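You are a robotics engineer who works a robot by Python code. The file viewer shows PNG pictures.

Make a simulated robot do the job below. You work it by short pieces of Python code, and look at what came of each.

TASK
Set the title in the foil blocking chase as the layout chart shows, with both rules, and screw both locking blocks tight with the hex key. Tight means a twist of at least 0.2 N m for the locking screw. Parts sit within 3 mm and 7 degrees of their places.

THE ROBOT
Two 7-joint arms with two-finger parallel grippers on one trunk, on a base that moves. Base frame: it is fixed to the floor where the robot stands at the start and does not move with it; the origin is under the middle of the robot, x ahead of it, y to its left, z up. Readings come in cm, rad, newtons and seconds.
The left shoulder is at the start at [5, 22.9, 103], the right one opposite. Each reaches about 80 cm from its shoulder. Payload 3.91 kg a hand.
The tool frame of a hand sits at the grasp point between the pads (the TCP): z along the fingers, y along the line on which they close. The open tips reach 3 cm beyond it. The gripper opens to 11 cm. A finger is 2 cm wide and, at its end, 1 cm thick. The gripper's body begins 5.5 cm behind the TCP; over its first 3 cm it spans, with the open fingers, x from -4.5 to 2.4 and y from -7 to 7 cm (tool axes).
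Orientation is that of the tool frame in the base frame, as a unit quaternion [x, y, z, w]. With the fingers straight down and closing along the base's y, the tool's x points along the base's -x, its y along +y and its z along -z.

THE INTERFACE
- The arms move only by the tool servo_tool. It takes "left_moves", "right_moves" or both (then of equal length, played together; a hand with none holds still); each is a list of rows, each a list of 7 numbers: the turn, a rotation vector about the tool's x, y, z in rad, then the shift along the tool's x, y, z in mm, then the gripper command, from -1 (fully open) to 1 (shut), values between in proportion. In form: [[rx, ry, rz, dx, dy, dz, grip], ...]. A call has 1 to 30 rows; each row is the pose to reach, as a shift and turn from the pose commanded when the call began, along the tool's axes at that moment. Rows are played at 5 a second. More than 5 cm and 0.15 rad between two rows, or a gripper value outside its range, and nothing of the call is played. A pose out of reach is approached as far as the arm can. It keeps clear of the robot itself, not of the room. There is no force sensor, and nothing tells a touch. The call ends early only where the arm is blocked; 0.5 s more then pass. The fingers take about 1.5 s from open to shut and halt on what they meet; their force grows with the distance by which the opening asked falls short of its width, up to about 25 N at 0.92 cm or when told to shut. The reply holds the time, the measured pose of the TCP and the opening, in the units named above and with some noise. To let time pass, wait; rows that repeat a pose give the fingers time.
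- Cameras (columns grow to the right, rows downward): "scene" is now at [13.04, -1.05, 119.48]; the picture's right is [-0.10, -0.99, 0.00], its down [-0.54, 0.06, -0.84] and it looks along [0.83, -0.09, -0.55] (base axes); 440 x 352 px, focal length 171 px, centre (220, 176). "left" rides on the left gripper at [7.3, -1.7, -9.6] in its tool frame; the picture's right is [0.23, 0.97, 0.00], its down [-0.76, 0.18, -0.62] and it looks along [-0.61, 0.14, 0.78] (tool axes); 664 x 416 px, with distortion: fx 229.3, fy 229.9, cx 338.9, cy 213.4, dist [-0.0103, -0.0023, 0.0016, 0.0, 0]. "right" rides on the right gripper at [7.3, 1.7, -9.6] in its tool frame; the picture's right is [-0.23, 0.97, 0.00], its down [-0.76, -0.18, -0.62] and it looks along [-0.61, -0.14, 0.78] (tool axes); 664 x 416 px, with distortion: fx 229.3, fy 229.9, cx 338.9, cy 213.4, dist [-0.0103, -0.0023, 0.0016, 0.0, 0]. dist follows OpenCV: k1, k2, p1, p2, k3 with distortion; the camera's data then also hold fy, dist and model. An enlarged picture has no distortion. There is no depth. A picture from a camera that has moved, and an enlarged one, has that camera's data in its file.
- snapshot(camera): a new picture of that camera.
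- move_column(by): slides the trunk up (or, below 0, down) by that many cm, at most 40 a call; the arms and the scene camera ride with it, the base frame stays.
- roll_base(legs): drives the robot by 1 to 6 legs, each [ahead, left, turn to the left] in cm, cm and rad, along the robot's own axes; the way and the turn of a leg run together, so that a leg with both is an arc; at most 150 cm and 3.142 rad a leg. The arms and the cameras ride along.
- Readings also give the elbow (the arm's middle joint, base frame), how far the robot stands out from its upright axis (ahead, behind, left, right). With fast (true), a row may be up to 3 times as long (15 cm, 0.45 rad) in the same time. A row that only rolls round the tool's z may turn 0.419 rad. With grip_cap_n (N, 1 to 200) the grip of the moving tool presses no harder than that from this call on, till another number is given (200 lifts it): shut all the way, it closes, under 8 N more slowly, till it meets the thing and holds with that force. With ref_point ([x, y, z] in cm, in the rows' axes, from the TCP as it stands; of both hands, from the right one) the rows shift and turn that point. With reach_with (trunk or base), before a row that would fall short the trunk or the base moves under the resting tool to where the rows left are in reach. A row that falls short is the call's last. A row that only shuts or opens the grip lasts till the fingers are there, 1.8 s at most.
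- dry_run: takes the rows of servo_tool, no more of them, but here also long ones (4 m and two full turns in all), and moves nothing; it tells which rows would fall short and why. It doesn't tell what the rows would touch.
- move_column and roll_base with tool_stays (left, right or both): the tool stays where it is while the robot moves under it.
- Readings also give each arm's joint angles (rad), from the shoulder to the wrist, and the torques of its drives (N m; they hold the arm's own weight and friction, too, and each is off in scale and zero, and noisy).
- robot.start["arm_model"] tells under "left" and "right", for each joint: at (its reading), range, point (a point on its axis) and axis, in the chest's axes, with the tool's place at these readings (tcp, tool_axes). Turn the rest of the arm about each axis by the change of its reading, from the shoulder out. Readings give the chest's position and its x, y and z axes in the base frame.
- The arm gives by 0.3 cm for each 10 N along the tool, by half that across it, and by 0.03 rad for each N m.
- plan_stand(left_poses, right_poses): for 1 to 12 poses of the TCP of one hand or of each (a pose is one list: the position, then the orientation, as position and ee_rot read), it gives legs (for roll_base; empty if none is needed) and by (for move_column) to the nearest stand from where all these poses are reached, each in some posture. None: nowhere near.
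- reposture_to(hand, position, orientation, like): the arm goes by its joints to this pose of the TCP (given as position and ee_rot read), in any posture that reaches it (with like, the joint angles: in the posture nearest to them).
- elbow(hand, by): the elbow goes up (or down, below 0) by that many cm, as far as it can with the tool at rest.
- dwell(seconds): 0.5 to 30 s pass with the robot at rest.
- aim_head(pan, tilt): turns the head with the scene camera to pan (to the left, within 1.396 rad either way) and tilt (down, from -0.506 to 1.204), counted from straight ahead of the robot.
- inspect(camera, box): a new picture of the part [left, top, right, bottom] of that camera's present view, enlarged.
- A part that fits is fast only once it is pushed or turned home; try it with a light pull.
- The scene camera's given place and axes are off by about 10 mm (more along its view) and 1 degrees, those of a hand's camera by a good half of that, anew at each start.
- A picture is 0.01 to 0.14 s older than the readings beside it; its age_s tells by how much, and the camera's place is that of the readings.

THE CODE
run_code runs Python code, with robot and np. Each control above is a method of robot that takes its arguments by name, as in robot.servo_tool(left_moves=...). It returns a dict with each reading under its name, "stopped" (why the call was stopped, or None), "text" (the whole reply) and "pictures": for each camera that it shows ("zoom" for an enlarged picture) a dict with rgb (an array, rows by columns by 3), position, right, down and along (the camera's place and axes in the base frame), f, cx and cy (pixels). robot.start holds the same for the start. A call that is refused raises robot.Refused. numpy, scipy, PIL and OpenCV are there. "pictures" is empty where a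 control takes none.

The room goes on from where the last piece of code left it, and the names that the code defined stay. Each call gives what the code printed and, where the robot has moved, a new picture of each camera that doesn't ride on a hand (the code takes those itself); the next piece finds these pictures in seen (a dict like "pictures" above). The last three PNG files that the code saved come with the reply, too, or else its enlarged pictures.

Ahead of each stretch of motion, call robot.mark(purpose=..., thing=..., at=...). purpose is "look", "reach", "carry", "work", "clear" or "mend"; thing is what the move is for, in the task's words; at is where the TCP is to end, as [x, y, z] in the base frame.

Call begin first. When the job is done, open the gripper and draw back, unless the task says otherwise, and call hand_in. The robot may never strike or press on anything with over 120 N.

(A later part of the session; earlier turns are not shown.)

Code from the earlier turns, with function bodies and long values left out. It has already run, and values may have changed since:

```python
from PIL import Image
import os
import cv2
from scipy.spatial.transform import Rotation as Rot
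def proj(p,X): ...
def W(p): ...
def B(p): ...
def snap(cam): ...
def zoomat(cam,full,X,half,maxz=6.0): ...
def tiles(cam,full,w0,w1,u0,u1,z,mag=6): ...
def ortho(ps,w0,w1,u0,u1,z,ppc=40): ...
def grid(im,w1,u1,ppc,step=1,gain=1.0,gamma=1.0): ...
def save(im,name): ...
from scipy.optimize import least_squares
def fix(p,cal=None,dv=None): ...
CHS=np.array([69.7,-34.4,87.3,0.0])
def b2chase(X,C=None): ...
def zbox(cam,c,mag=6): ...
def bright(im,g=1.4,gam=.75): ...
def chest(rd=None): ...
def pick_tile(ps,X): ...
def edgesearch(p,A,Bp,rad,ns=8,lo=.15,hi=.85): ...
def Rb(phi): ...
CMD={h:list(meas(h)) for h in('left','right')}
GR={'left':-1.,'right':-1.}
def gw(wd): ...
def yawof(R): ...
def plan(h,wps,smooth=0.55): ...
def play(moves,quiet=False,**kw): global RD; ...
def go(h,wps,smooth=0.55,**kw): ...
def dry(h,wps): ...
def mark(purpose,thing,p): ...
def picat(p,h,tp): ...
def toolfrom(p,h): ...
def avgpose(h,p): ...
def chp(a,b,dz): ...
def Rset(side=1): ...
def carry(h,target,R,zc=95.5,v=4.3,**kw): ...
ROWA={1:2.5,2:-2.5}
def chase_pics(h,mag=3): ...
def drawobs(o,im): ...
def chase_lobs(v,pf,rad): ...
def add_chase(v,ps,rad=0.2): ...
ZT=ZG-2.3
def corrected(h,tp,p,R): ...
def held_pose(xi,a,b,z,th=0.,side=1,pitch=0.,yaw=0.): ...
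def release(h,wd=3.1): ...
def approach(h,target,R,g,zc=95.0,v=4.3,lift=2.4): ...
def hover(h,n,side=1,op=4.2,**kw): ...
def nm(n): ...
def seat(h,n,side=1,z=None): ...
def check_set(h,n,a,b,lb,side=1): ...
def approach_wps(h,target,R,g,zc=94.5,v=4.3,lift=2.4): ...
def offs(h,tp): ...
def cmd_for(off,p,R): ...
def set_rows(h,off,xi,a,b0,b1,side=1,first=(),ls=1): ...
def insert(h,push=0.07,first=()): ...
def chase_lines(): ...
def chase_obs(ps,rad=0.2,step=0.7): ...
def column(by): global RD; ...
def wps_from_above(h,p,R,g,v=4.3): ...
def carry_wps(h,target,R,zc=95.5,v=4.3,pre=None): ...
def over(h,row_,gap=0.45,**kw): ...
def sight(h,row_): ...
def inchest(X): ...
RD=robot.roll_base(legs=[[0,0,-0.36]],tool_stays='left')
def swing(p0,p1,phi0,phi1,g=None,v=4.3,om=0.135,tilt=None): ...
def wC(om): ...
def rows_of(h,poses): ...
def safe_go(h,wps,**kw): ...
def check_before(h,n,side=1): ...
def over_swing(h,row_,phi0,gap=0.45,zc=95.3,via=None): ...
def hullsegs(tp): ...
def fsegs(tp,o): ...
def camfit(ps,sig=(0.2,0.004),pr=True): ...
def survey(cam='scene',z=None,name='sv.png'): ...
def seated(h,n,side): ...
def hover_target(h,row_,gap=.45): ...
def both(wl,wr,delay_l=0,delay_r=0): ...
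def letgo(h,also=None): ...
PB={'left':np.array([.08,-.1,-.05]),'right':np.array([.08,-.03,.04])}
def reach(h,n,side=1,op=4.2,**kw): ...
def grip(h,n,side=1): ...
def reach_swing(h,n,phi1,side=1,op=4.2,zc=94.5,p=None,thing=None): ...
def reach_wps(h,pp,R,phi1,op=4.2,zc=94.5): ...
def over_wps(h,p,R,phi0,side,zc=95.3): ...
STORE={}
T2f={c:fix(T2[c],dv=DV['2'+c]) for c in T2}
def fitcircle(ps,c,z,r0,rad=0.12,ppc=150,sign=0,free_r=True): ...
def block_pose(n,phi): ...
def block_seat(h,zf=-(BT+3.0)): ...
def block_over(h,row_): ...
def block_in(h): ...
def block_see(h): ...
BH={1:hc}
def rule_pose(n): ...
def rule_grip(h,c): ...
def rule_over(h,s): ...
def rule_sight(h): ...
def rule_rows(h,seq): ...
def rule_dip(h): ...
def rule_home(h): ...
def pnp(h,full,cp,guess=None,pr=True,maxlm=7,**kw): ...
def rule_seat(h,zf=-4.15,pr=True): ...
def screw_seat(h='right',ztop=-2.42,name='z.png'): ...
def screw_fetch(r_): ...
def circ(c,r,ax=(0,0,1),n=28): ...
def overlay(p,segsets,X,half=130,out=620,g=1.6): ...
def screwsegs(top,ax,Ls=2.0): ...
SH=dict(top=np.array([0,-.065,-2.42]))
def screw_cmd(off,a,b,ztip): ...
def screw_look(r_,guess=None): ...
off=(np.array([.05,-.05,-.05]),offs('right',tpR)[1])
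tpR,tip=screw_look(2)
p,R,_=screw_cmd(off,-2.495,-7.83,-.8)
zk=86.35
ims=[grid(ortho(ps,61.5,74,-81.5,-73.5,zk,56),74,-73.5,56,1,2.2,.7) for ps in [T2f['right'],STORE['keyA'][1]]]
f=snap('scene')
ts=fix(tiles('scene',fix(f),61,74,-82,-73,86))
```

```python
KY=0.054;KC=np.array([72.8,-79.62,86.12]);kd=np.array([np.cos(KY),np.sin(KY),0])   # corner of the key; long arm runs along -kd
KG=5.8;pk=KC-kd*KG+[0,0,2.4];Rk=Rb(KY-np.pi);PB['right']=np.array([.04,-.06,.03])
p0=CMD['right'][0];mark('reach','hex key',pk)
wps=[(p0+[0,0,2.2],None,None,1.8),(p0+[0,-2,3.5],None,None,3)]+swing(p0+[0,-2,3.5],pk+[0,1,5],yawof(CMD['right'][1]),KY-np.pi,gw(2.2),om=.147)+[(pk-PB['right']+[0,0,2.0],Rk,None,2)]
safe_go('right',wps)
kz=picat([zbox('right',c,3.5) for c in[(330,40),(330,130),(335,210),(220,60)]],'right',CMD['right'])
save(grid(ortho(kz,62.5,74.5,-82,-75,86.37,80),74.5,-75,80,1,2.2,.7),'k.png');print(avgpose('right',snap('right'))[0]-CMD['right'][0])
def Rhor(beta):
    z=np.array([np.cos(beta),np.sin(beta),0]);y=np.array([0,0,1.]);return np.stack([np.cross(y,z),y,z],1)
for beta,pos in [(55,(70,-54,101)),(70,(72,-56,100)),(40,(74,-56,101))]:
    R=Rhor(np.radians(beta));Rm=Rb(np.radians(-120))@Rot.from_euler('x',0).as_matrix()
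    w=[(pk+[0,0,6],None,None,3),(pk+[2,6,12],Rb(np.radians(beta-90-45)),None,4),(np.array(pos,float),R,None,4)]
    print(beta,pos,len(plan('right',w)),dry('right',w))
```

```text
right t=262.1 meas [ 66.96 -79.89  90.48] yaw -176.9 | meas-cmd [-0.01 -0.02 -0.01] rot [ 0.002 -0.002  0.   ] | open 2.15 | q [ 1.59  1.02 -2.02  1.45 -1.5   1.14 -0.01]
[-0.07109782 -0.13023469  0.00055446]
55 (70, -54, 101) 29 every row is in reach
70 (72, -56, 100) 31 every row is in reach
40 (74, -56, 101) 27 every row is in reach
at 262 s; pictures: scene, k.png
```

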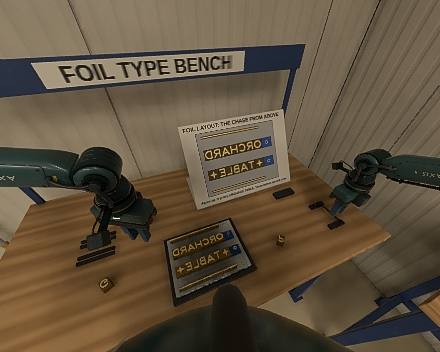

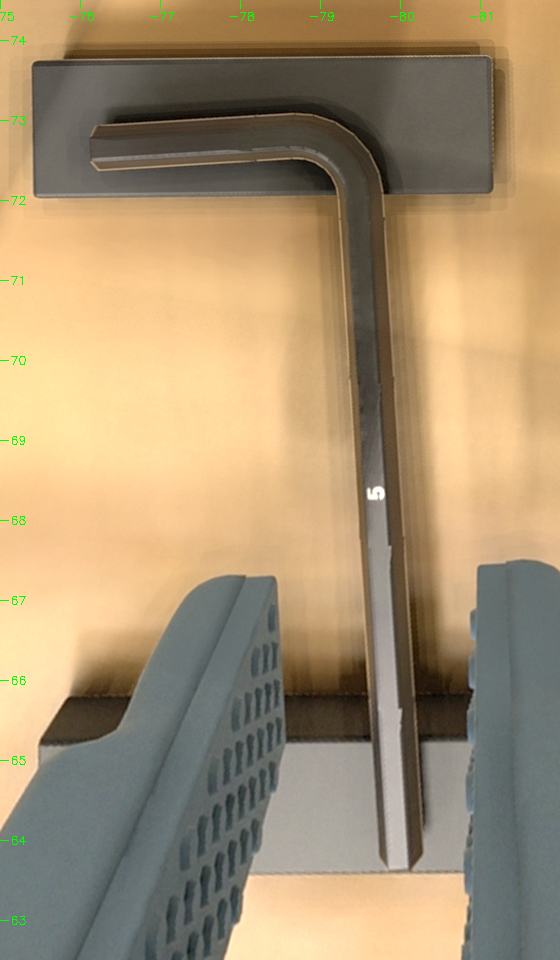

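```python
pk_cmd=np.array([66.99,-79.79,88.52]);Rk_cmd=Rb(0.057-np.pi)
go('right',[(pk_cmd+[0,0,.8],Rk_cmd,None,1.3),(pk_cmd,Rk_cmd,None,1.0)])
def key_view_right(name='k.png',z=-2.15):
    tp=(np.zeros(3),Rb(np.pi));kz=picat([zbox('right',c,3.5) for c in[(315,40),(330,130),(335,210),(200,70)]],'right',tp)
    im=grid(ortho(kz,-3.5,7,-2,4.5,z,90),7,4.5,90,1,2.2,.7);cv2.line(im,(405,0),(405,im.shape[0]),(255,0,0),1);save(im,name);return kz
kz=key_view_right('k1.png')
play({'right':[(pk_cmd,Rk_cmd,1.),(pk_cmd,Rk_cmd,1.)]});kz=key_view_right()
save(np.hstack([np.array(Image.open('k1.png')),np.array(Image.open('k.png'))]),'k.png');os.remove('k1.png')
```

```text
right t=263.2 meas [ 67.05 -79.88  88.44] yaw -176.9 | meas-cmd [ 0.06 -0.09 -0.08] rot [ 0.002 -0.002 -0.003] | open 2.15 | q [ 1.54  1.   -2.02  1.42 -1.51  1.1  -0.01]
right t=264.2 meas [ 67.06 -79.88  88.44] yaw -176.3 | meas-cmd [ 0.07 -0.09 -0.08] rot [ 0.004 -0.002  0.007] | open 0.48 | q [ 1.54  1.   -2.02  1.42 -1.51  1.1  -0.02]
at 264 s; pictures: scene, k.png
```

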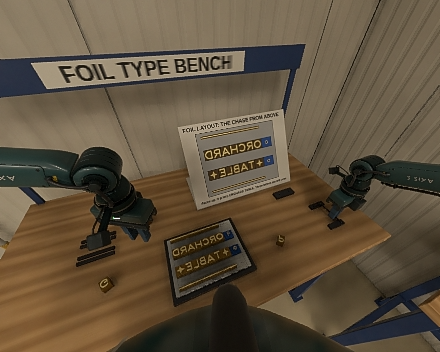

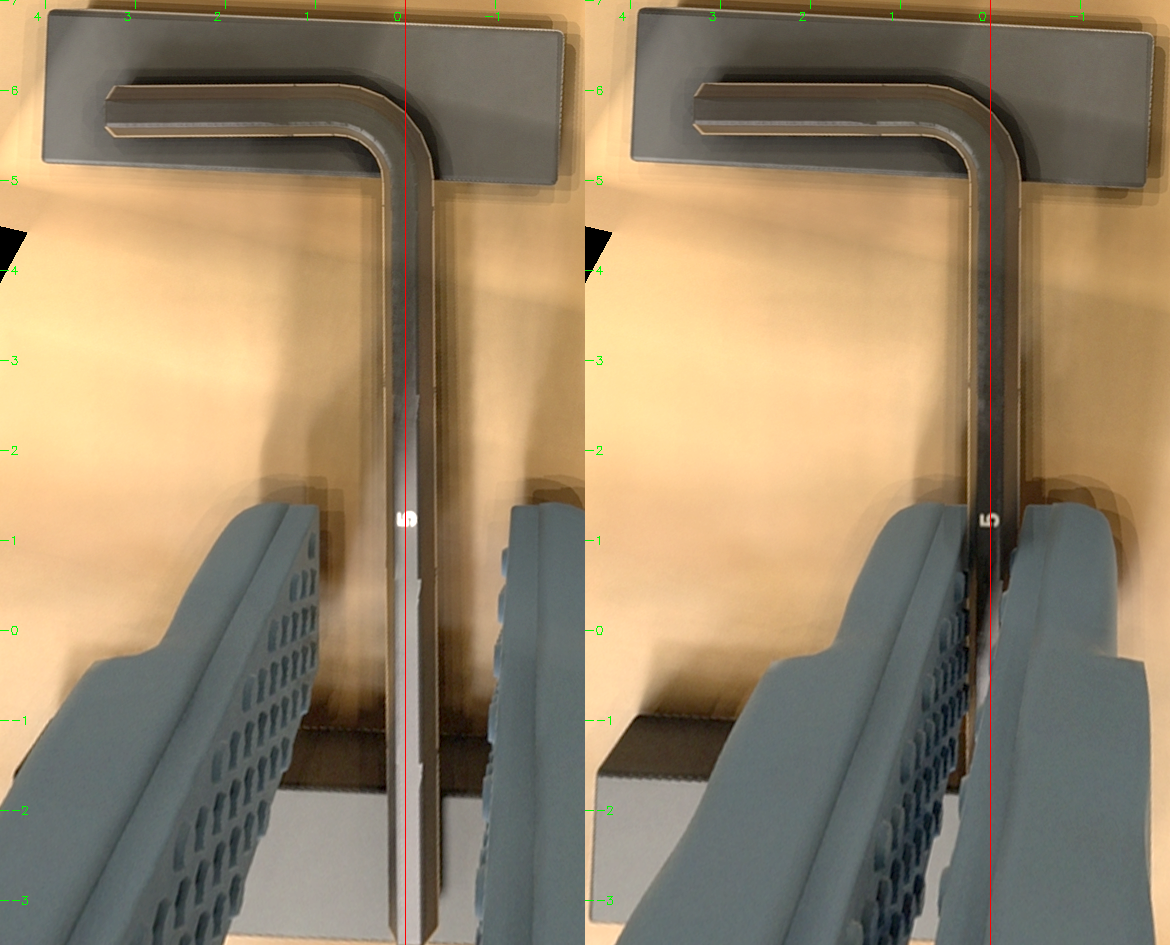

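```python
def hull(h,p,R):
    s=1 if h=='left' else -1
    P=[[x,y,z] for x in(-2.4,2.4) for y in(-5.7,5.7) for z in(-5.5,-11.5)]+[[-4.5,y,z] for y in(-2.5,2.5) for z in(-5.5,-11)]+[[x,y,3] for x in(-1,1) for y in(-1.6,1.6)]
    P+=[[7.3+a,-1.7*s+b,-10.5+c] for a in(-1.5,2.5) for b in(-2,2) for c in(-2,1.5)]+[[4.8*np.cos(a),4.8*np.sin(a),z] for a in np.arange(0,6.28,.785) for z in(-15,-19,-23)]
    return p+np.array(P)@R.T
def clearance(h,poses):
    lo=1e9;ch=1e9;body=1e9;n=np.array([-26.1,0,15.0]);n/=np.linalg.norm(n);c=B(chest()[0])
    for p,R,g in poses:
        P=hull(h,p,R);lo=min(lo,P[:,2].min()-ZT);m=(P[:,1]<-34)&(P[:,1]>-80.5)&(P[:,2]<113)
        if m.any(): ch=min(ch,((P[m]-[87.3,0,85.2])@n).min())
        body=min(body,np.linalg.norm(P[:,:2]-c[:2],axis=1).min())
    return 'over bench %.1f, before chart %.1f, from robot axis %.1f'%(lo,ch,body)
KR=dict(corner=np.array([5.76,0,2.38]))
BETA=np.radians(55);pH=np.array([70,-54,101.]);RH=Rhor(BETA)
wr=[(pk_cmd+[0,0,1.5],None,None,1.2),(pk_cmd+[0,.5,5],None,None,2.5),(pH,RH,None,4,.147)]
PR=plan('right',wr);print(len(PR),clearance('right',PR[4:]),dry('right',wr))
for p,R,g in PR[::3]: print(p.round(0),R[:,2].round(2),(p-19*R[:,2]).round(0))
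corner=pH+RH@KR['corner'];RL_=Rb(BETA-np.pi/2);KX=0.5;pL=corner-KX*RL_[:,0]+[0,0,1.7];print(corner,pL,RL_[:,0],RH[:,0])
wl=[(CMD['left'][0]+[-1,-6,5],None,gw(2.6),3),(pL+[0,2,7],RL_,None,3.5),(pL+[0,0,3.3],RL_,None,2)]
PL=plan('left',wl);print(len(PL),clearance('left',PL),dry('left',wl))
```

```text
23 over bench 6.0, before chart 18.6, from robot axis 36.4 every row is in reach
[ 67. -80.  89.] [ 0.  0. -1.] [ 67. -80. 108.]
[ 67. -79.  93.] [ 0.04 -0.01 -1.  ] [ 66. -79. 112.]
[ 68. -75.  95.] [ 0.34 -0.04 -0.94] [ 61. -74. 113.]
[ 68. -71.  96.] [ 0.61  0.03 -0.79] [ 56. -71. 111.]
[ 69. -66.  97.] [ 0.79  0.19 -0.58] [ 53. -70. 108.]
[ 69. -62.  99.] [ 0.85  0.4  -0.35] [ 53. -70. 105.]
[ 70. -58. 100.] [ 0.77  0.63 -0.14] [ 55. -70. 102.]
[ 70. -54. 101.] [ 0.59  0.81 -0.01] [ 59. -70. 101.]
[ 66.64679614 -48.74661786 101.        ] [ 67.05637217 -49.03340608 102.7       ] [-0.81915204  0.57357644  0.        ] [-0.81915204  0.57357644  0.        ]
14 over bench 12.4, before chart 22.3, from robot axis 25.9 every row is in reach
at 264 s; pictures: scene
```

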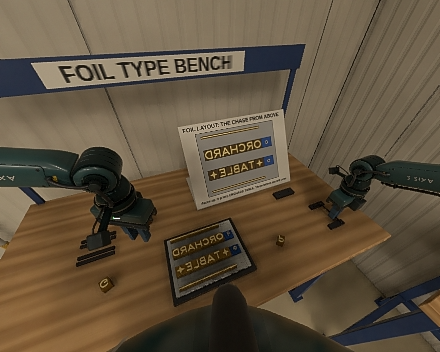

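```python
wl=[(CMD['left'][0]+[-1,-6,5],None,gw(2.6),3),(pL+[0,2,7],RL_,None,3.5),(pL+[0,0,3.3]-PB['left'],RL_,None,2)]
mark('carry','hex key',pH);both(wl,wr,delay_l=11)
print(RD['right_elbow'],RD['left_elbow'],B(RD['right_elbow']).round(0))
print(dry('left',[(pL,RL_,None,1.2)]))
fl,fr=snap('left'),snap('right');save(np.vstack([bright(fl['rgb']),bright(fr['rgb'])]),'h.png')
zl_=zbox('left',(335,175),4.5);save(cv2.resize(bright(zl_['rgb'],2),None,fx=1.5,fy=1.5,interpolation=cv2.INTER_CUBIC),'z.png')
```

```text
rows 25 closest hands 7.8
left t=269.7 meas [ 67.25 -49.13 106.18] yaw -34.7 | meas-cmd [ 0.23 -0.22  0.13] rot [0.001 0.002 0.006] | open 2.55 | q [ 1.88 -0.07 -1.8   1.52 -1.24  1.34 -1.86]
right t=269.7 meas [ 70.06 -54.12 101.1 ] yaw 95.7 | meas-cmd [ 0.06 -0.12  0.1 ] rot [ 0.    -0.003  0.001] | open 0.48 | q [ 1.16  1.14 -1.78  1.84 -2.79 -0.7  -0.84]
[44.39, -74.76, 115.75] [76.15, -11.66, 131.3] [ 35. -79. 116.]
every row is in reach
at 270 s; pictures: scene, h.png, z.png
```

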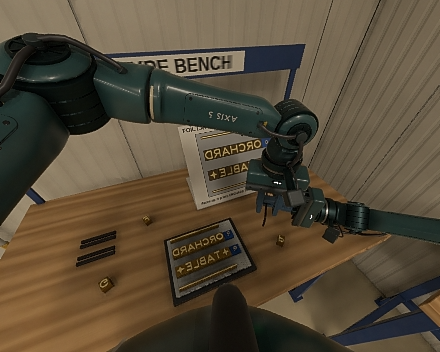

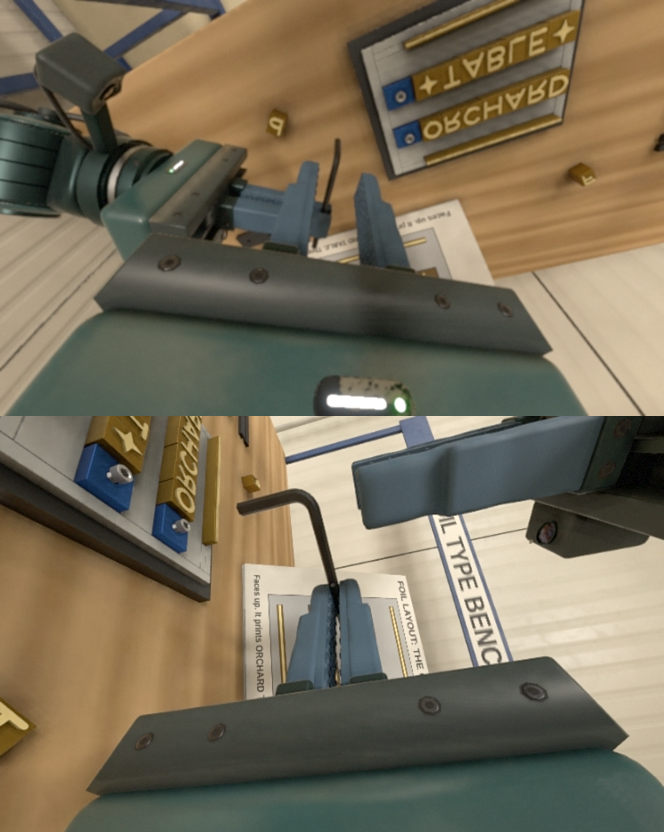

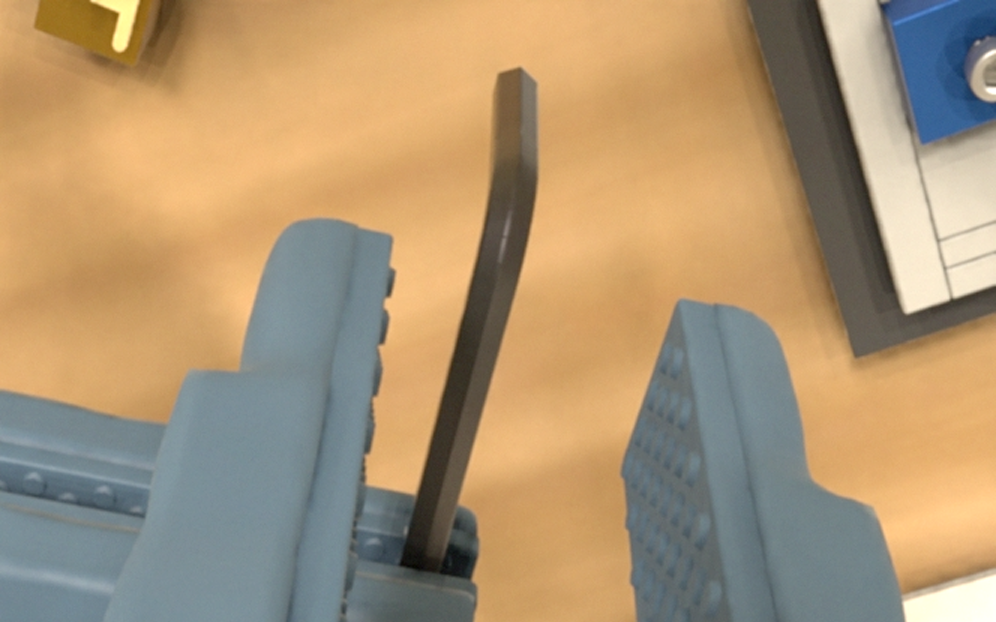

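```python
KL=3.32;HA=np.arange(6)*np.pi/3;HX=.2887*np.cos(HA);HY=.2887*np.sin(HA)
def key_lines(arm,t0,t1):
    if arm=='s': return [(np.array([x,y,t0]),np.array([x,y,t1])) for x,y in zip(HX,HY)]
    return [(np.array([-t0,y,x]),np.array([-t1,y,x])) for x,y in zip(HX,HY)]
def key_sil(p,K,arm,t0,t1):
    L=key_lines(arm,t0,t1);A=[W(K[0]+K[1]@a) for a,b in L];Bq=[W(K[0]+K[1]@b) for a,b in L];e=proj(p,np.array([np.mean(A,0),np.mean(Bq,0)]));d=e[1]-e[0];n=np.array([-d[1],d[0]])
    s=proj(p,(np.array(A)+np.array(Bq))/2)@n;return [L[np.argmin(s)],L[np.argmax(s)]]
def key_tipedges(p,K):
    c=K[1].T@(B(p['position'])-K[0]);V=[np.array([x,y,KL-.09]) for x,y in zip(HX,HY)];V2=[np.array([x*.8,y*.8,KL]) for x,y in zip(HX,HY)];out=[]
    for i in range(6):
        m=(V[i]+V[(i+1)%6])/2;v=c-m
        if m[:2]@v[:2]/np.linalg.norm(m[:2])/np.linalg.norm(v[:2])>.6: out.append((V2[i],V2[(i+1)%6]) if abs(v[2])<1.5*np.linalg.norm(v[:2]) else (V[i],V[(i+1)%6]))
    return out
def key_segs(p,K,spans):
    S=[]
    for sp in spans: S+=key_tipedges(p,K) if sp=='tip' else key_sil(p,K,*sp)
    return S
def key_fit(views,K0,sig=(.2,.2,.2,.03,.03,.03),rads=(.22,.1,.05),pr=True):
    x=np.zeros(6)
    def K(x): return K0[0]+K0[1]@x[:3],K0[1]@Rot.from_rotvec(x[3:]).as_matrix()
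    for rad in rads:
        obs=[];k=K(x)
        for ps,spans in views:
            for a,b in key_segs(ps if isinstance(ps,dict) else ps[0],k,spans):
                A,Bq=W(k[0]+k[1]@a),W(k[0]+k[1]@b);p=pick_tile(ps,np.array([A,Bq]));sc=p['f']/((A-p['position'])@p['along'])
                for t,c,n,g in edgesearch(p,A,Bq,max(3,rad*sc),ns=7 if np.linalg.norm(a-b)>.4 else 2,lo=.05 if np.linalg.norm(a-b)>.4 else .35,hi=.95 if np.linalg.norm(a-b)>.4 else .65): obs.append((p,a+(b-a)*t,c,n,min(1,g/.5)/sc))
        def res(x):
            k=K(x);return np.r_[[(proj(p,W(k[0]+k[1]@X))[0]-c)@n*w_/.012 for p,X,c,n,w_ in obs],x/np.array(sig)]
        s=least_squares(res,x,loss='cauchy',x_scale=[.1,.1,.1,.02,.02,.02]);x=s.x
    if pr: print('key fit',x.round(3),'n',len(obs),'median',round(float(np.median(abs(s.fun[:-6])))*.012,3))
    return K(x)
def key_draw(p,K,spans,X=None,half=200,out=620,extra=()):
    segs=[(W(K[0]+K[1]@a),W(K[0]+K[1]@b)) for a,b in key_segs(p,K,spans)]
    return overlay(p,[(segs,(0,255,0))]+list(extra),K[0]+K[1]@[-.5,0,1.2] if X is None else X,half,out,2.0)['rgb']
cl=tiles('left',fix(fl),CHS[0]-8,CHS[0]+8,CHS[1]-11,CHS[1]+11,CHS[2]+1,3);tpL,o,im=pnp('left',fl,cl)
tpR=avgpose('right',fr);RKR=np.array([[1,0,0],[0,0,-1],[0,1,0.]])
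K0=(tpR[0]+tpR[1]@KR['corner'],tpR[1]@RKR)
zr_=picat(zbox('right',(300,110),3),'right',tpR);spR=[('s',1.0,3.1),('l',1.0,4.3),'tip']
KRt=key_fit([(zr_,spR)],K0,sig=(.2,.03,.2,.01,.01,.02))
zl_=picat(zl_,'left',tpL);spL=[('s',1.0,3.1),('l',1.0,4.3),'tip']
KLt=key_fit([(zl_,spL)],KRt,sig=(.12,.15,.1,.02,.01,.015))
print('in right hand',(tpR[1].T@(KRt[0]-tpR[0])).round(3));print('in left frame',(tpL[1].T@(KLt[0]-tpL[0])).round(3),Rot.from_matrix(tpL[1].T@KLt[1]).as_rotvec().round(3))
def fingerbox(tp,o,s): 
    c=[np.array(v) for v in[(1,s*o,-1),(1,s*o,3),(-1,s*o,3),(-1,s*o,-1)]];return [(W(tp[0]+tp[1]@c[i]),W(tp[0]+tp[1]@c[i+1])) for i in range(3)]
o_=RD['left_gripper_width']/2
save(np.hstack([key_draw(zr_,KRt,spR,KRt[0]+KRt[1]@[-1,0,-.7],300,extra=[(fingerbox(tpL,o_+.065,-1)+fingerbox(tpL,o_+.065,1),(255,0,0))]),key_draw(zl_,KLt,spL,KLt[0]+KLt[1]@[-1.5,0,0])]),'z.png')
```

```text
hand in chase [ -3.064 -14.969  19.047] sd [0.046 0.015 0.04 ] vis-cmd [ 0.126 -0.24   0.034] [0.0027 0.0037 0.0064] lines 2 glyphs 7 
key fit [-0.026  0.004 -0.024  0.004  0.016 -0.115] n 32 median 0.004
key fit [ 0.028 -0.086  0.067 -0.004  0.002 -0.025] n 22 median 0.004
in right hand [5.734 0.024 2.384]
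in left frame [ 0.559 -0.153  4.975] [-0.001  0.012 -0.136]
at 270 s; pictures: z.png
```

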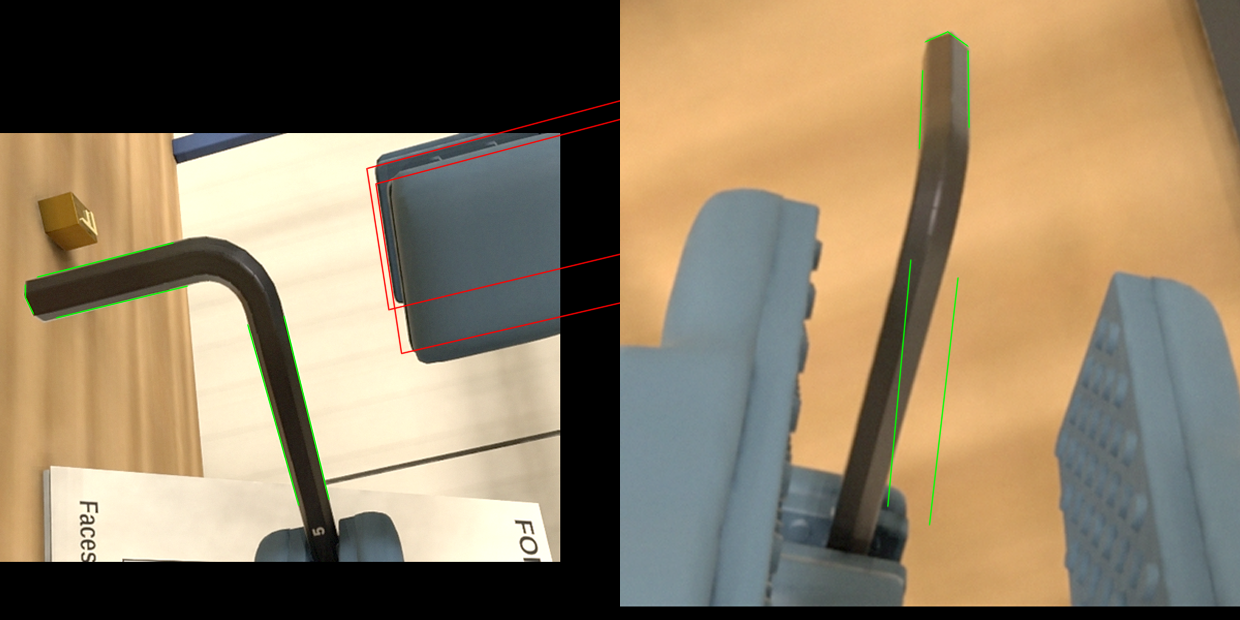

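```python
def key_fit(views,K0,sig=(.2,.2,.2,.03,.03,.03),rads=(.22,.1,.05),pr=True):
    x=np.zeros(6)
    def K(x): return K0[0]+K0[1]@x[:3],K0[1]@Rot.from_rotvec(x[3:]).as_matrix()
    for rad in rads:
        obs=[];k=K(x)
        for ps,spans in views:
            for a,b in key_segs(ps if isinstance(ps,dict) else ps[0],k,spans):
                A,Bq=W(k[0]+k[1]@a),W(k[0]+k[1]@b);p=pick_tile(ps,np.array([A,Bq]));sc=p['f']/((A-p['position'])@p['along']);long_=np.linalg.norm(a-b)>.4
                for t,c,n,g in edgesearch(p,A,Bq,max(3,rad*sc),ns=7 if long_ else 2,lo=.05 if long_ else .35,hi=.95 if long_ else .65): obs.append((p,a+(b-a)*t,c,n,min(1,g/.5)/sc))
        def res(x):
            k=K(x);r=np.array([(proj(p,W(k[0]+k[1]@X))[0]-c)@n*w_/.025 for p,X,c,n,w_ in obs]);return np.r_[np.sign(r)*np.sqrt(np.log1p(r*r)),x/np.array(sig)]
        s=least_squares(res,x,x_scale=[.1,.1,.1,.02,.02,.02]);x=s.x
    if pr: print('key fit',x.round(3),'n',len(obs),'median',round(float(np.median(abs(s.fun[:-6])))*.025,3))
    return K(x)
KRt=key_fit([(zr_,spR)],K0,sig=(.2,.02,.2,.005,.01,.002))
KLt=key_fit([(zl_,spL)],KRt,sig=(.12,.15,.1,.02,.01,.03))
print('in right hand',(tpR[1].T@(KRt[0]-tpR[0])).round(3));kl=tpL[1].T@(KLt[0]-tpL[0]);kr=Rot.from_matrix(tpL[1].T@KLt[1]).as_rotvec();print('in left frame',kl.round(3),kr.round(3))
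sh=KLt[0]-KRt[0];tpL2=(tpL[0]-sh,tpL[1])
save(np.hstack([key_draw(zr_,KRt,spR,KRt[0]+KRt[1]@[-1,0,-.7],300,extra=[(fingerbox(tpL2,o_+.065,-1)+fingerbox(tpL2,o_+.065,1),(255,0,0))]),key_draw(zl_,KLt,spL,KLt[0]+KLt[1]@[-1.5,0,0])]),'z.png')
```

```text
key fit [-0.     0.002 -0.024  0.     0.002 -0.   ] n 30 median 0.01
key fit [ 0.027 -0.1    0.087 -0.004  0.003 -0.004] n 32 median 0.014
in right hand [5.76  0.024 2.382]
in left frame [ 0.592 -0.166  4.995] [-0.005 -0.002  0.001]
at 270 s; pictures: z.png
```

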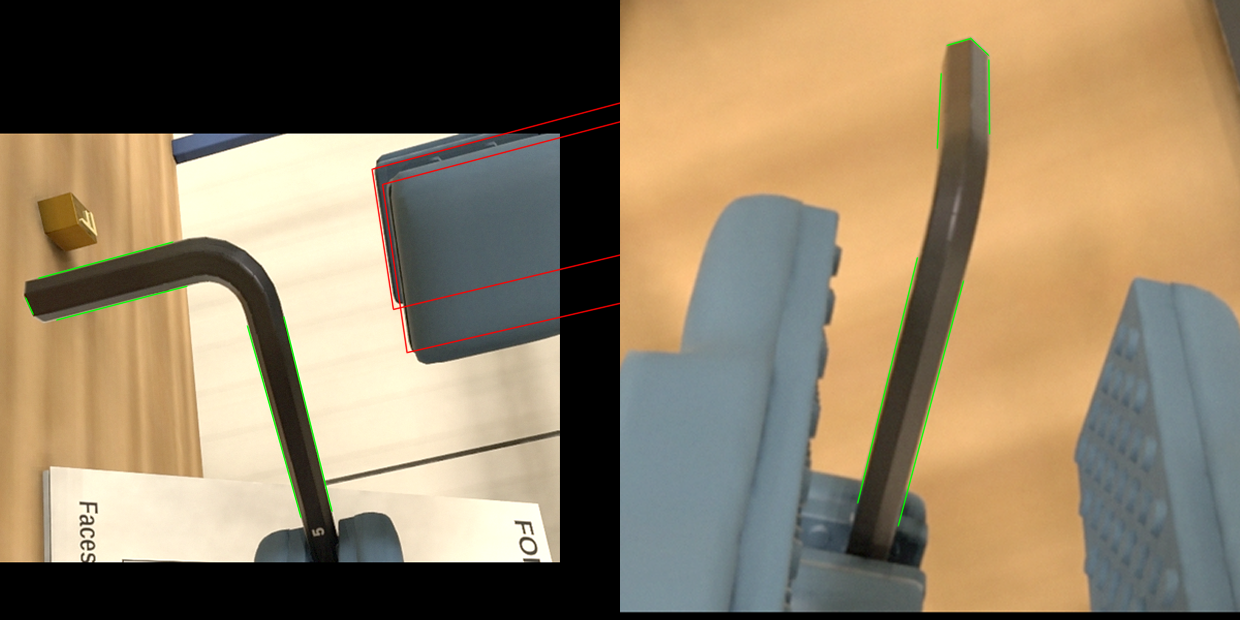

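```python
p0,R0=CMD['left'];p=p0+R0@np.array([kl[0]-KX,kl[1],5.03-1.7]);mark('reach','hex key',p)
go('left',[(p+[0,0,1.2],R0,None,1.6),(p,R0,None,1.1)])
I3=np.eye(3)
def key_in_left(guess,spans,sig=(.1,.15,.05,.02,.01,.03),name='z.png',zoom=5.5):
    tp=(np.zeros(3),Rb(0));z=picat(zbox('left',(338,165),zoom),'left',tp);K=key_fit([(z,spans)],(tp[1]@guess[0],tp[1]@guess[1]),sig=sig,rads=(.18,.08,.04))
    g=(tp[1].T@K[0],tp[1].T@K[1]);print('corner in left hand',g[0].round(3),'tip',(g[0]+g[1]@[0,0,KL]).round(3),'turn',Rot.from_matrix(g[1]).as_rotvec().round(3))
    return g,key_draw(z,K,spans,K[0]+K[1]@[0,0,1.2],190)
g,im1=key_in_left((np.array([KX,0,1.7]),I3),[('s',1.0,3.1),('l',1.0,3.5),'tip'])
zr_=zbox('right',(290,100),4);save(np.hstack([im1,cv2.resize(bright(zr_['rgb'],1.6),(664*620//416,620))[:,100:750]]),'z.png')
```

```text
left t=271.0 meas [ 67.06 -49.26 102.75] yaw -34.7 | meas-cmd [ 0.2  -0.26  0.03] rot [0.001 0.002 0.006] | open 2.55 | q [ 1.83 -0.09 -1.85  1.53 -1.29  1.29 -1.84]
key fit [ 0.054 -0.071  0.014  0.001  0.003 -0.018] n 19 median 0.008
corner in left hand [ 0.554 -0.071  1.714] tip [ 0.563 -0.073  5.034] turn [ 0.001  0.003 -0.018]
at 271 s; pictures: scene, z.png
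```

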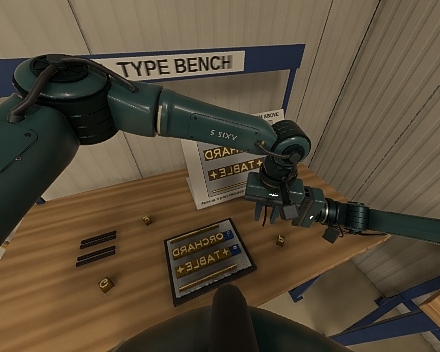

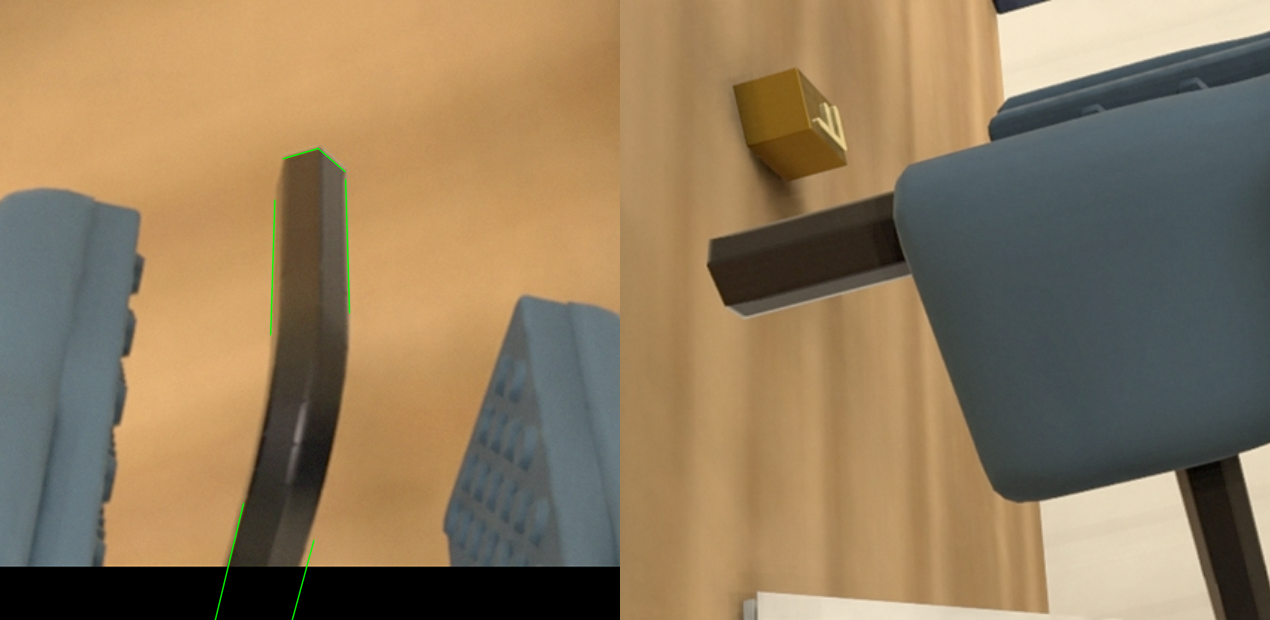

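```python
p0,R0=CMD['left'];p=p0+R0@np.array([0,-.05,0])
play({'left':[(p,R0,GR['left']),(p,R0,1.),(p,R0,1.)]})
pr,Rr=CMD['right'];pOb=np.array([66,-60,99.]);ROb=Rhor(np.radians(70))
wr=[(pr-Rr[:,2]*3,None,None,2),(pOb,ROb,None,2.5)];print(dry('right',wr))
if 0.3<RD['left_gripper_width']<0.6:
    mark('clear','hex key',pOb);play({'right':[(pr,Rr,gw(2.0))]},quiet=True);safe_go('right',wr)
    g,im1=key_in_left((np.array([.55,0,1.714]),I3),[('s',1.9,3.1),'tip'],sig=(.1,.1,.02,.01,.005,.005))
    zr_=zoomat('right',fix(snap('right')),W(CMD['left'][0]+[0,0,-3]),2.0);save(np.hstack([im1,cv2.resize(bright(zr_['rgb'],1.6),(664*620//416,620))[:,150:800]]),'z.png');print(RD['left_gripper_width'])
```

```text
left t=272.1 meas [ 66.99 -49.15 102.9 ] yaw -34.8 | meas-cmd [ 0.16 -0.11  0.18] rot [0.003 0.001 0.004] | open 0.45 | q [ 1.83 -0.09 -1.85  1.53 -1.29  1.29 -1.84]
every row is in reach
right t=274.6 meas [ 66.09 -60.11  99.04] yaw 76.7 | meas-cmd [ 0.09 -0.11  0.04] rot [-0.    -0.001  0.003] | open 1.95 | q [ 1.45  1.09 -2.19  1.57 -2.86 -1.2  -0.8 ]
key fit [-0.086 -0.032 -0.001 -0.001 -0.001 -0.   ] n 14 median 0.006
corner in left hand [ 0.464 -0.032  1.713] tip [ 0.462 -0.029  5.033] turn [-0.001 -0.001 -0.   ]
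0.44
at 275 s; pictures: scene, z.png
```

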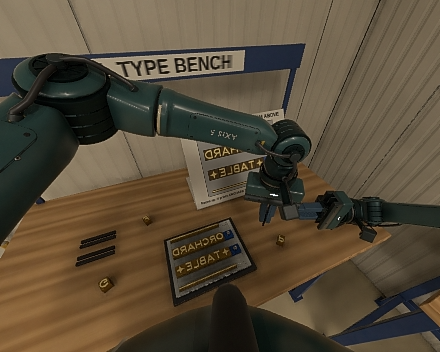

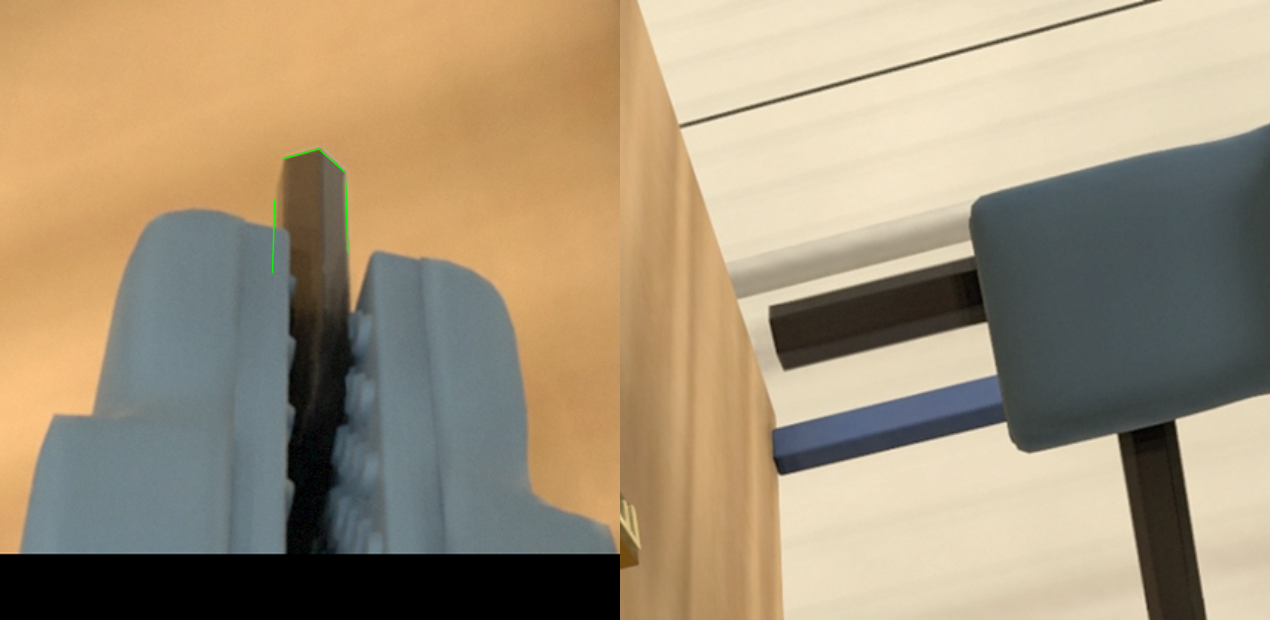

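```python
fl,fr=snap('left'),snap('right');cl=tiles('left',fix(fl),CHS[0]-8,CHS[0]+8,CHS[1]-11,CHS[1]+11,CHS[2]+1,3);tpL,o,im=pnp('left',fl,cl);tpR=avgpose('right',fr)
zr_=picat(zoomat('right',fix(fr),W(CMD['left'][0]+[0,0,-3]),1.5),'right',tpR)
K=key_fit([(zr_,[('s',1.5,3.1),('l',1.7,2.6),'tip'])],(tpL[0]+tpL[1]@[.46,0,1.7],tpL[1]),sig=(.2,.02,.2,.003,.03,.002))
print((tpL[1].T@(K[0]-tpL[0])).round(3),'camera in left frame',(tpL[1].T@(B(zr_['position'])-tpL[0])).round(1))
def tobox(tp,lo,hi):
    c=[np.array([x,y,z]) for x in(lo[0],hi[0]) for y in(lo[1],hi[1]) for z in(lo[2],hi[2])]
    return [(W(tp[0]+tp[1]@c[i]),W(tp[0]+tp[1]@c[j])) for i in range(8) for j in range(i) if np.sum(c[i]!=c[j])==1]
t2=(K[0]-tpL[1]@[.46,0,1.713],tpL[1])
save(key_draw(zr_,K,[('s',1.5,3.1),('l',1.7,2.6),'tip'],K[0]+K[1]@[-.5,0,1.2],210,1000,extra=[(tobox(t2,(-1,-.9,0),(1,-.28,3)),(255,0,0)),(tobox(t2,(-1,.28,0),(1,.9,3)),(255,255,0))]),'z.png')
```

```text
hand in chase [ -3.216 -14.996  15.737] sd [0.037 0.012 0.036] vis-cmd [ 0.174 -0.145  0.055] [0.003  0.0026 0.0061] lines 2 glyphs 7 
key fit [-0.069  0.004 -0.114 -0.     0.008 -0.   ] n 30 median 0.01
[0.391 0.004 1.586] camera in left frame [ -1.1 -20.2   2.1]
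at 275 s; pictures: z.png
```

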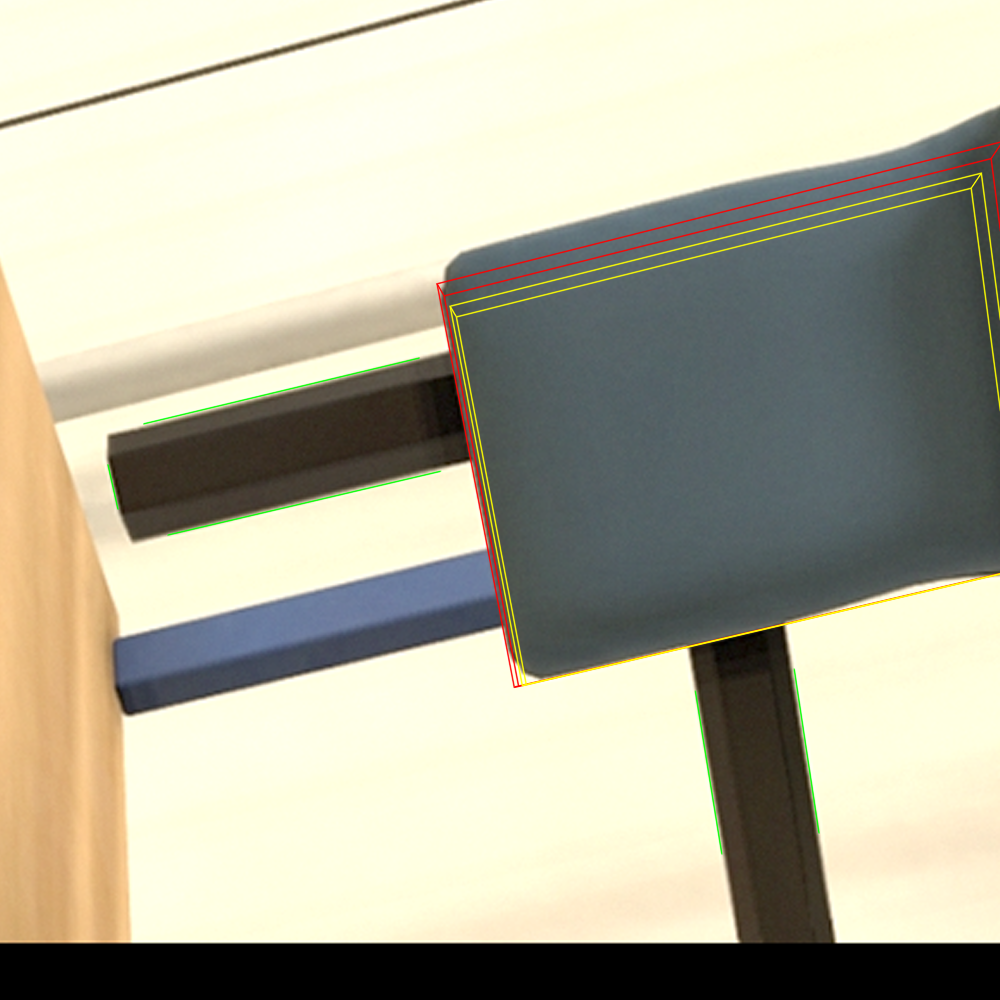

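```python
def key_tipedges(p,K):
    c=K[1].T@(B(p['position'])-K[0]);V=[np.array([x,y,KL-.01]) for x,y in zip(HX,HY)];out=[]
    for i in range(6):
        m=(V[i]+V[(i+1)%6])/2;v=c-m
        if m[:2]@v[:2]/np.linalg.norm(m[:2])/np.linalg.norm(v[:2])>.6: out.append((V[i],V[(i+1)%6]))
    return out
KT=np.array([.41,-.02,5.04])
def hexsegs(c,ang,r=.3):
    P=W(np.array(c)+r*np.c_[np.cos(ang+np.arange(7)*np.pi/3),np.sin(ang+np.arange(7)*np.pi/3),np.zeros(7)]);return list(zip(P[:-1],P[1:]))
def socket_img(ps,c,z,ang=None,ppc=300,half=.8):
    im=bright(ortho(ps,c[0]-half,c[0]+half,c[1]-half,c[1]+half,z,ppc),1.5).copy()
    if ang is not None:
        for k in range(6):
            d=np.array([np.cos(ang+k*np.pi/3),np.sin(ang+k*np.pi/3)]);a,b=d*.34,d*.6
            cv2.line(im,(int((half-a[1])*ppc),int((half-a[0])*ppc)),(int((half-b[1])*ppc),int((half-b[0])*ppc)),(255,0,0),1,cv2.LINE_AA)
    cv2.circle(im,(int(half*ppc),int(half*ppc)),int(.5*ppc),(0,255,0),1,cv2.LINE_AA);return im
SCW={};ims=[]
for r_ in(1,2):
    z=picat(zoomat('left',picat(fl,'left',tpL),W(chp(ROWA[r_],-7.84,1.69)),.8),'left',tpL)
    c,rr,im=fitcircle(z,chp(ROWA[r_],-7.84,0),CHS[2]+1.69,.49,rad=.1);SCW[r_]=c;print(r_,b2chase(c).round(3),rr);ims.append(socket_img(z,c,c[2],CHS[3]))
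save(np.hstack(ims),'z.png')
zr_=picat(zoomat('right',fix(fr),W(chp(0,-7.84,1.2)),2.5),'right',tpR)
sets=[(circ(SCW[k],.5)+circ(SCW[k]-[0,0,.6],.5)+circ(chp(ROWA[k],-7.84,.7),.345),(0,255,0)) for k in(1,2)]
save(overlay(zr_,sets,chp(0,-7.84,1.2),200,900)['rgb'],'r.png')
```

```text
1 [[ 2.542 -7.822  1.69 ]] 0.494888876679634
2 [[-2.462 -7.817  1.69 ]] 0.49209073454881486
at 275 s; pictures: z.png, r.png
```

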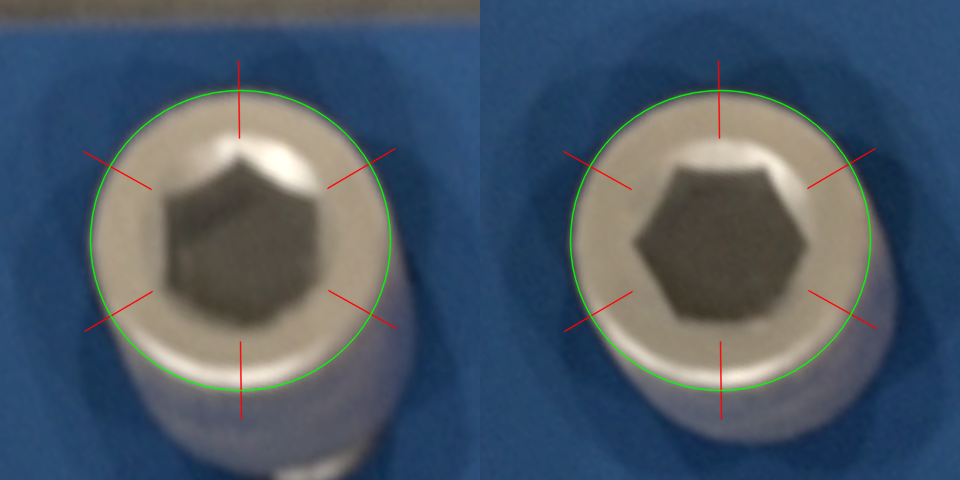

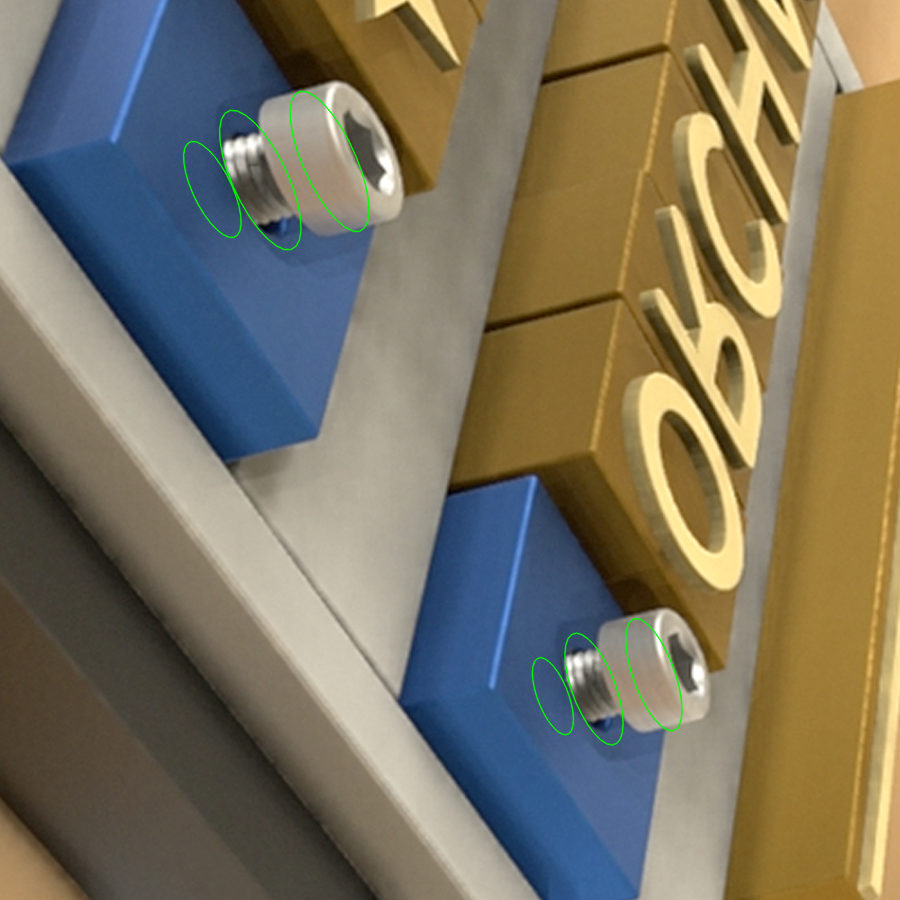

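```python
q=overlay(zr_,[],chp(0,-7.84,1.2),200,900)
pts=[((112,141),(-3.72,-9.33,.7)),((318,437),(-1.22,-9.33,.7)),((492,688),(1.27,-9.33,.7)),((535,476),(1.27,-6.33,.7)),((595,453),(1.29,-6.19,1.3)),((621,298),(1.27,-3.79,1.3)),((668,54),(1.25,.53,1.3))]
def tp_adj(tp,x): return tp[0]+x[:3],Rot.from_rotvec(x[3:]).as_matrix()@tp[1]
def res(x):
    qq=picat(q,'right',tp_adj(tpR,x));return np.r_[np.concatenate([proj(qq,W(chp(*X)))[0]-uv for uv,X in pts])/3,x[:3]/.15,x[3:]/.004]
s=least_squares(res,np.zeros(6),loss='soft_l1');print(s.x.round(3),s.fun.round(1));tpRo=tp_adj(tpR,s.x)
def key_pose(c,phi):
    R=Rb(phi);return np.array(c)-R@KT,R
BL=np.array([.13,-.17,0.]);PHI=np.radians(240.3)
SCW[1]=chp(2.52,-7.83,1.69);SCW[2]=chp(-2.48,-7.83,1.69)
p,R=key_pose(SCW[1]+[0,0,.4],PHI);p=p-BL;p0=CMD['left'][0];ph0=yawof(CMD['left'][1])
wps=swing(p0,p0+[2.5,3,-1],ph0,1.0,om=.28)+swing(p0+[2.5,3,-1],p+[0,0,2],1.0,PHI-.15,om=.28)+[(p,R,None,1.2,.2)]
print(len(plan('left',wps)),clearance('left',plan('left',wps)));mark('carry','hex key',p);safe_go('left',wps,fast=True)
def key_look(r_,zs=None,pr=True,fitc=True):
    full,cp=chase_pics('left');tp,o,im=pnp('left',full,cp,pr=pr,maxlm=5);zl=picat(zbox('left',(330,160),6),'left',tp)
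    zr=picat(zoomat('right',picat(snap('right'),'right',tpRo),W(chp(ROWA[r_],-7.84,1.8)),.8),'right',tpRo)
    K=(tp[0]+tp[1]@(KT-[0,0,KL]),tp[1]);tip=b2chase(tp[0]+tp[1]@KT)[0];c=SCW[r_];sets=[(circ(c,.5)+circ(c-[0,0,.6],.5),(255,0,0))]
    sp=[('s',2.0,3.3),'tip'];save(np.hstack([key_draw(zl,K,sp,c+[0,0,.2],115,620,sets),key_draw(zr,K,sp,c+[0,0,.1],90,620,sets)]),'z.png')
    if pr: print('tip',tip.round(3),'screw',b2chase(c)[0].round(3),'yaw %.1f'%np.degrees(yawof(tp[1])),'open',RD['left_gripper_width'],'torques',RD['left_joint torques'])
    return tp,tip,zl,zr
tp,tip,zl,zr=key_look(1)
```

```text
[-0.049 -0.204 -0.276  0.003  0.     0.003] [ 0.   0.3 -0.3  0.6 -1.  -0.  -0.6 -0.2  0.3 -0.1  1.   0.   0.6 -0.7
 -0.3 -1.4 -1.8  0.7  0.   0.7]
21 over bench 6.3, before chart 14.3, from robot axis 29.0
left t=279.1 meas [ 72.36 -42.18  94.18] yaw -119.4 | meas-cmd [-0.   -0.02  0.01] rot [-0.004 -0.002  0.004] | open 0.44 | q [ 2.03 -0.13 -2.41  1.66 -0.98  0.73  2.73]
hand in chase [ 2.27  -8.036  7.155] sd [0.012 0.014 0.011] vis-cmd [ 0.067 -0.012  0.025] [-0.0055 -0.001   0.0041] lines 3 glyphs 5 
tip [ 2.462 -7.698  2.114] screw [ 2.52 -7.83  1.69] yaw -119.5 open 0.44 torques [18.15, 0.97, 2.93, -1.74, -0.16, -0.04, 0.15]
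at 279 s; pictures: scene, z.png
```

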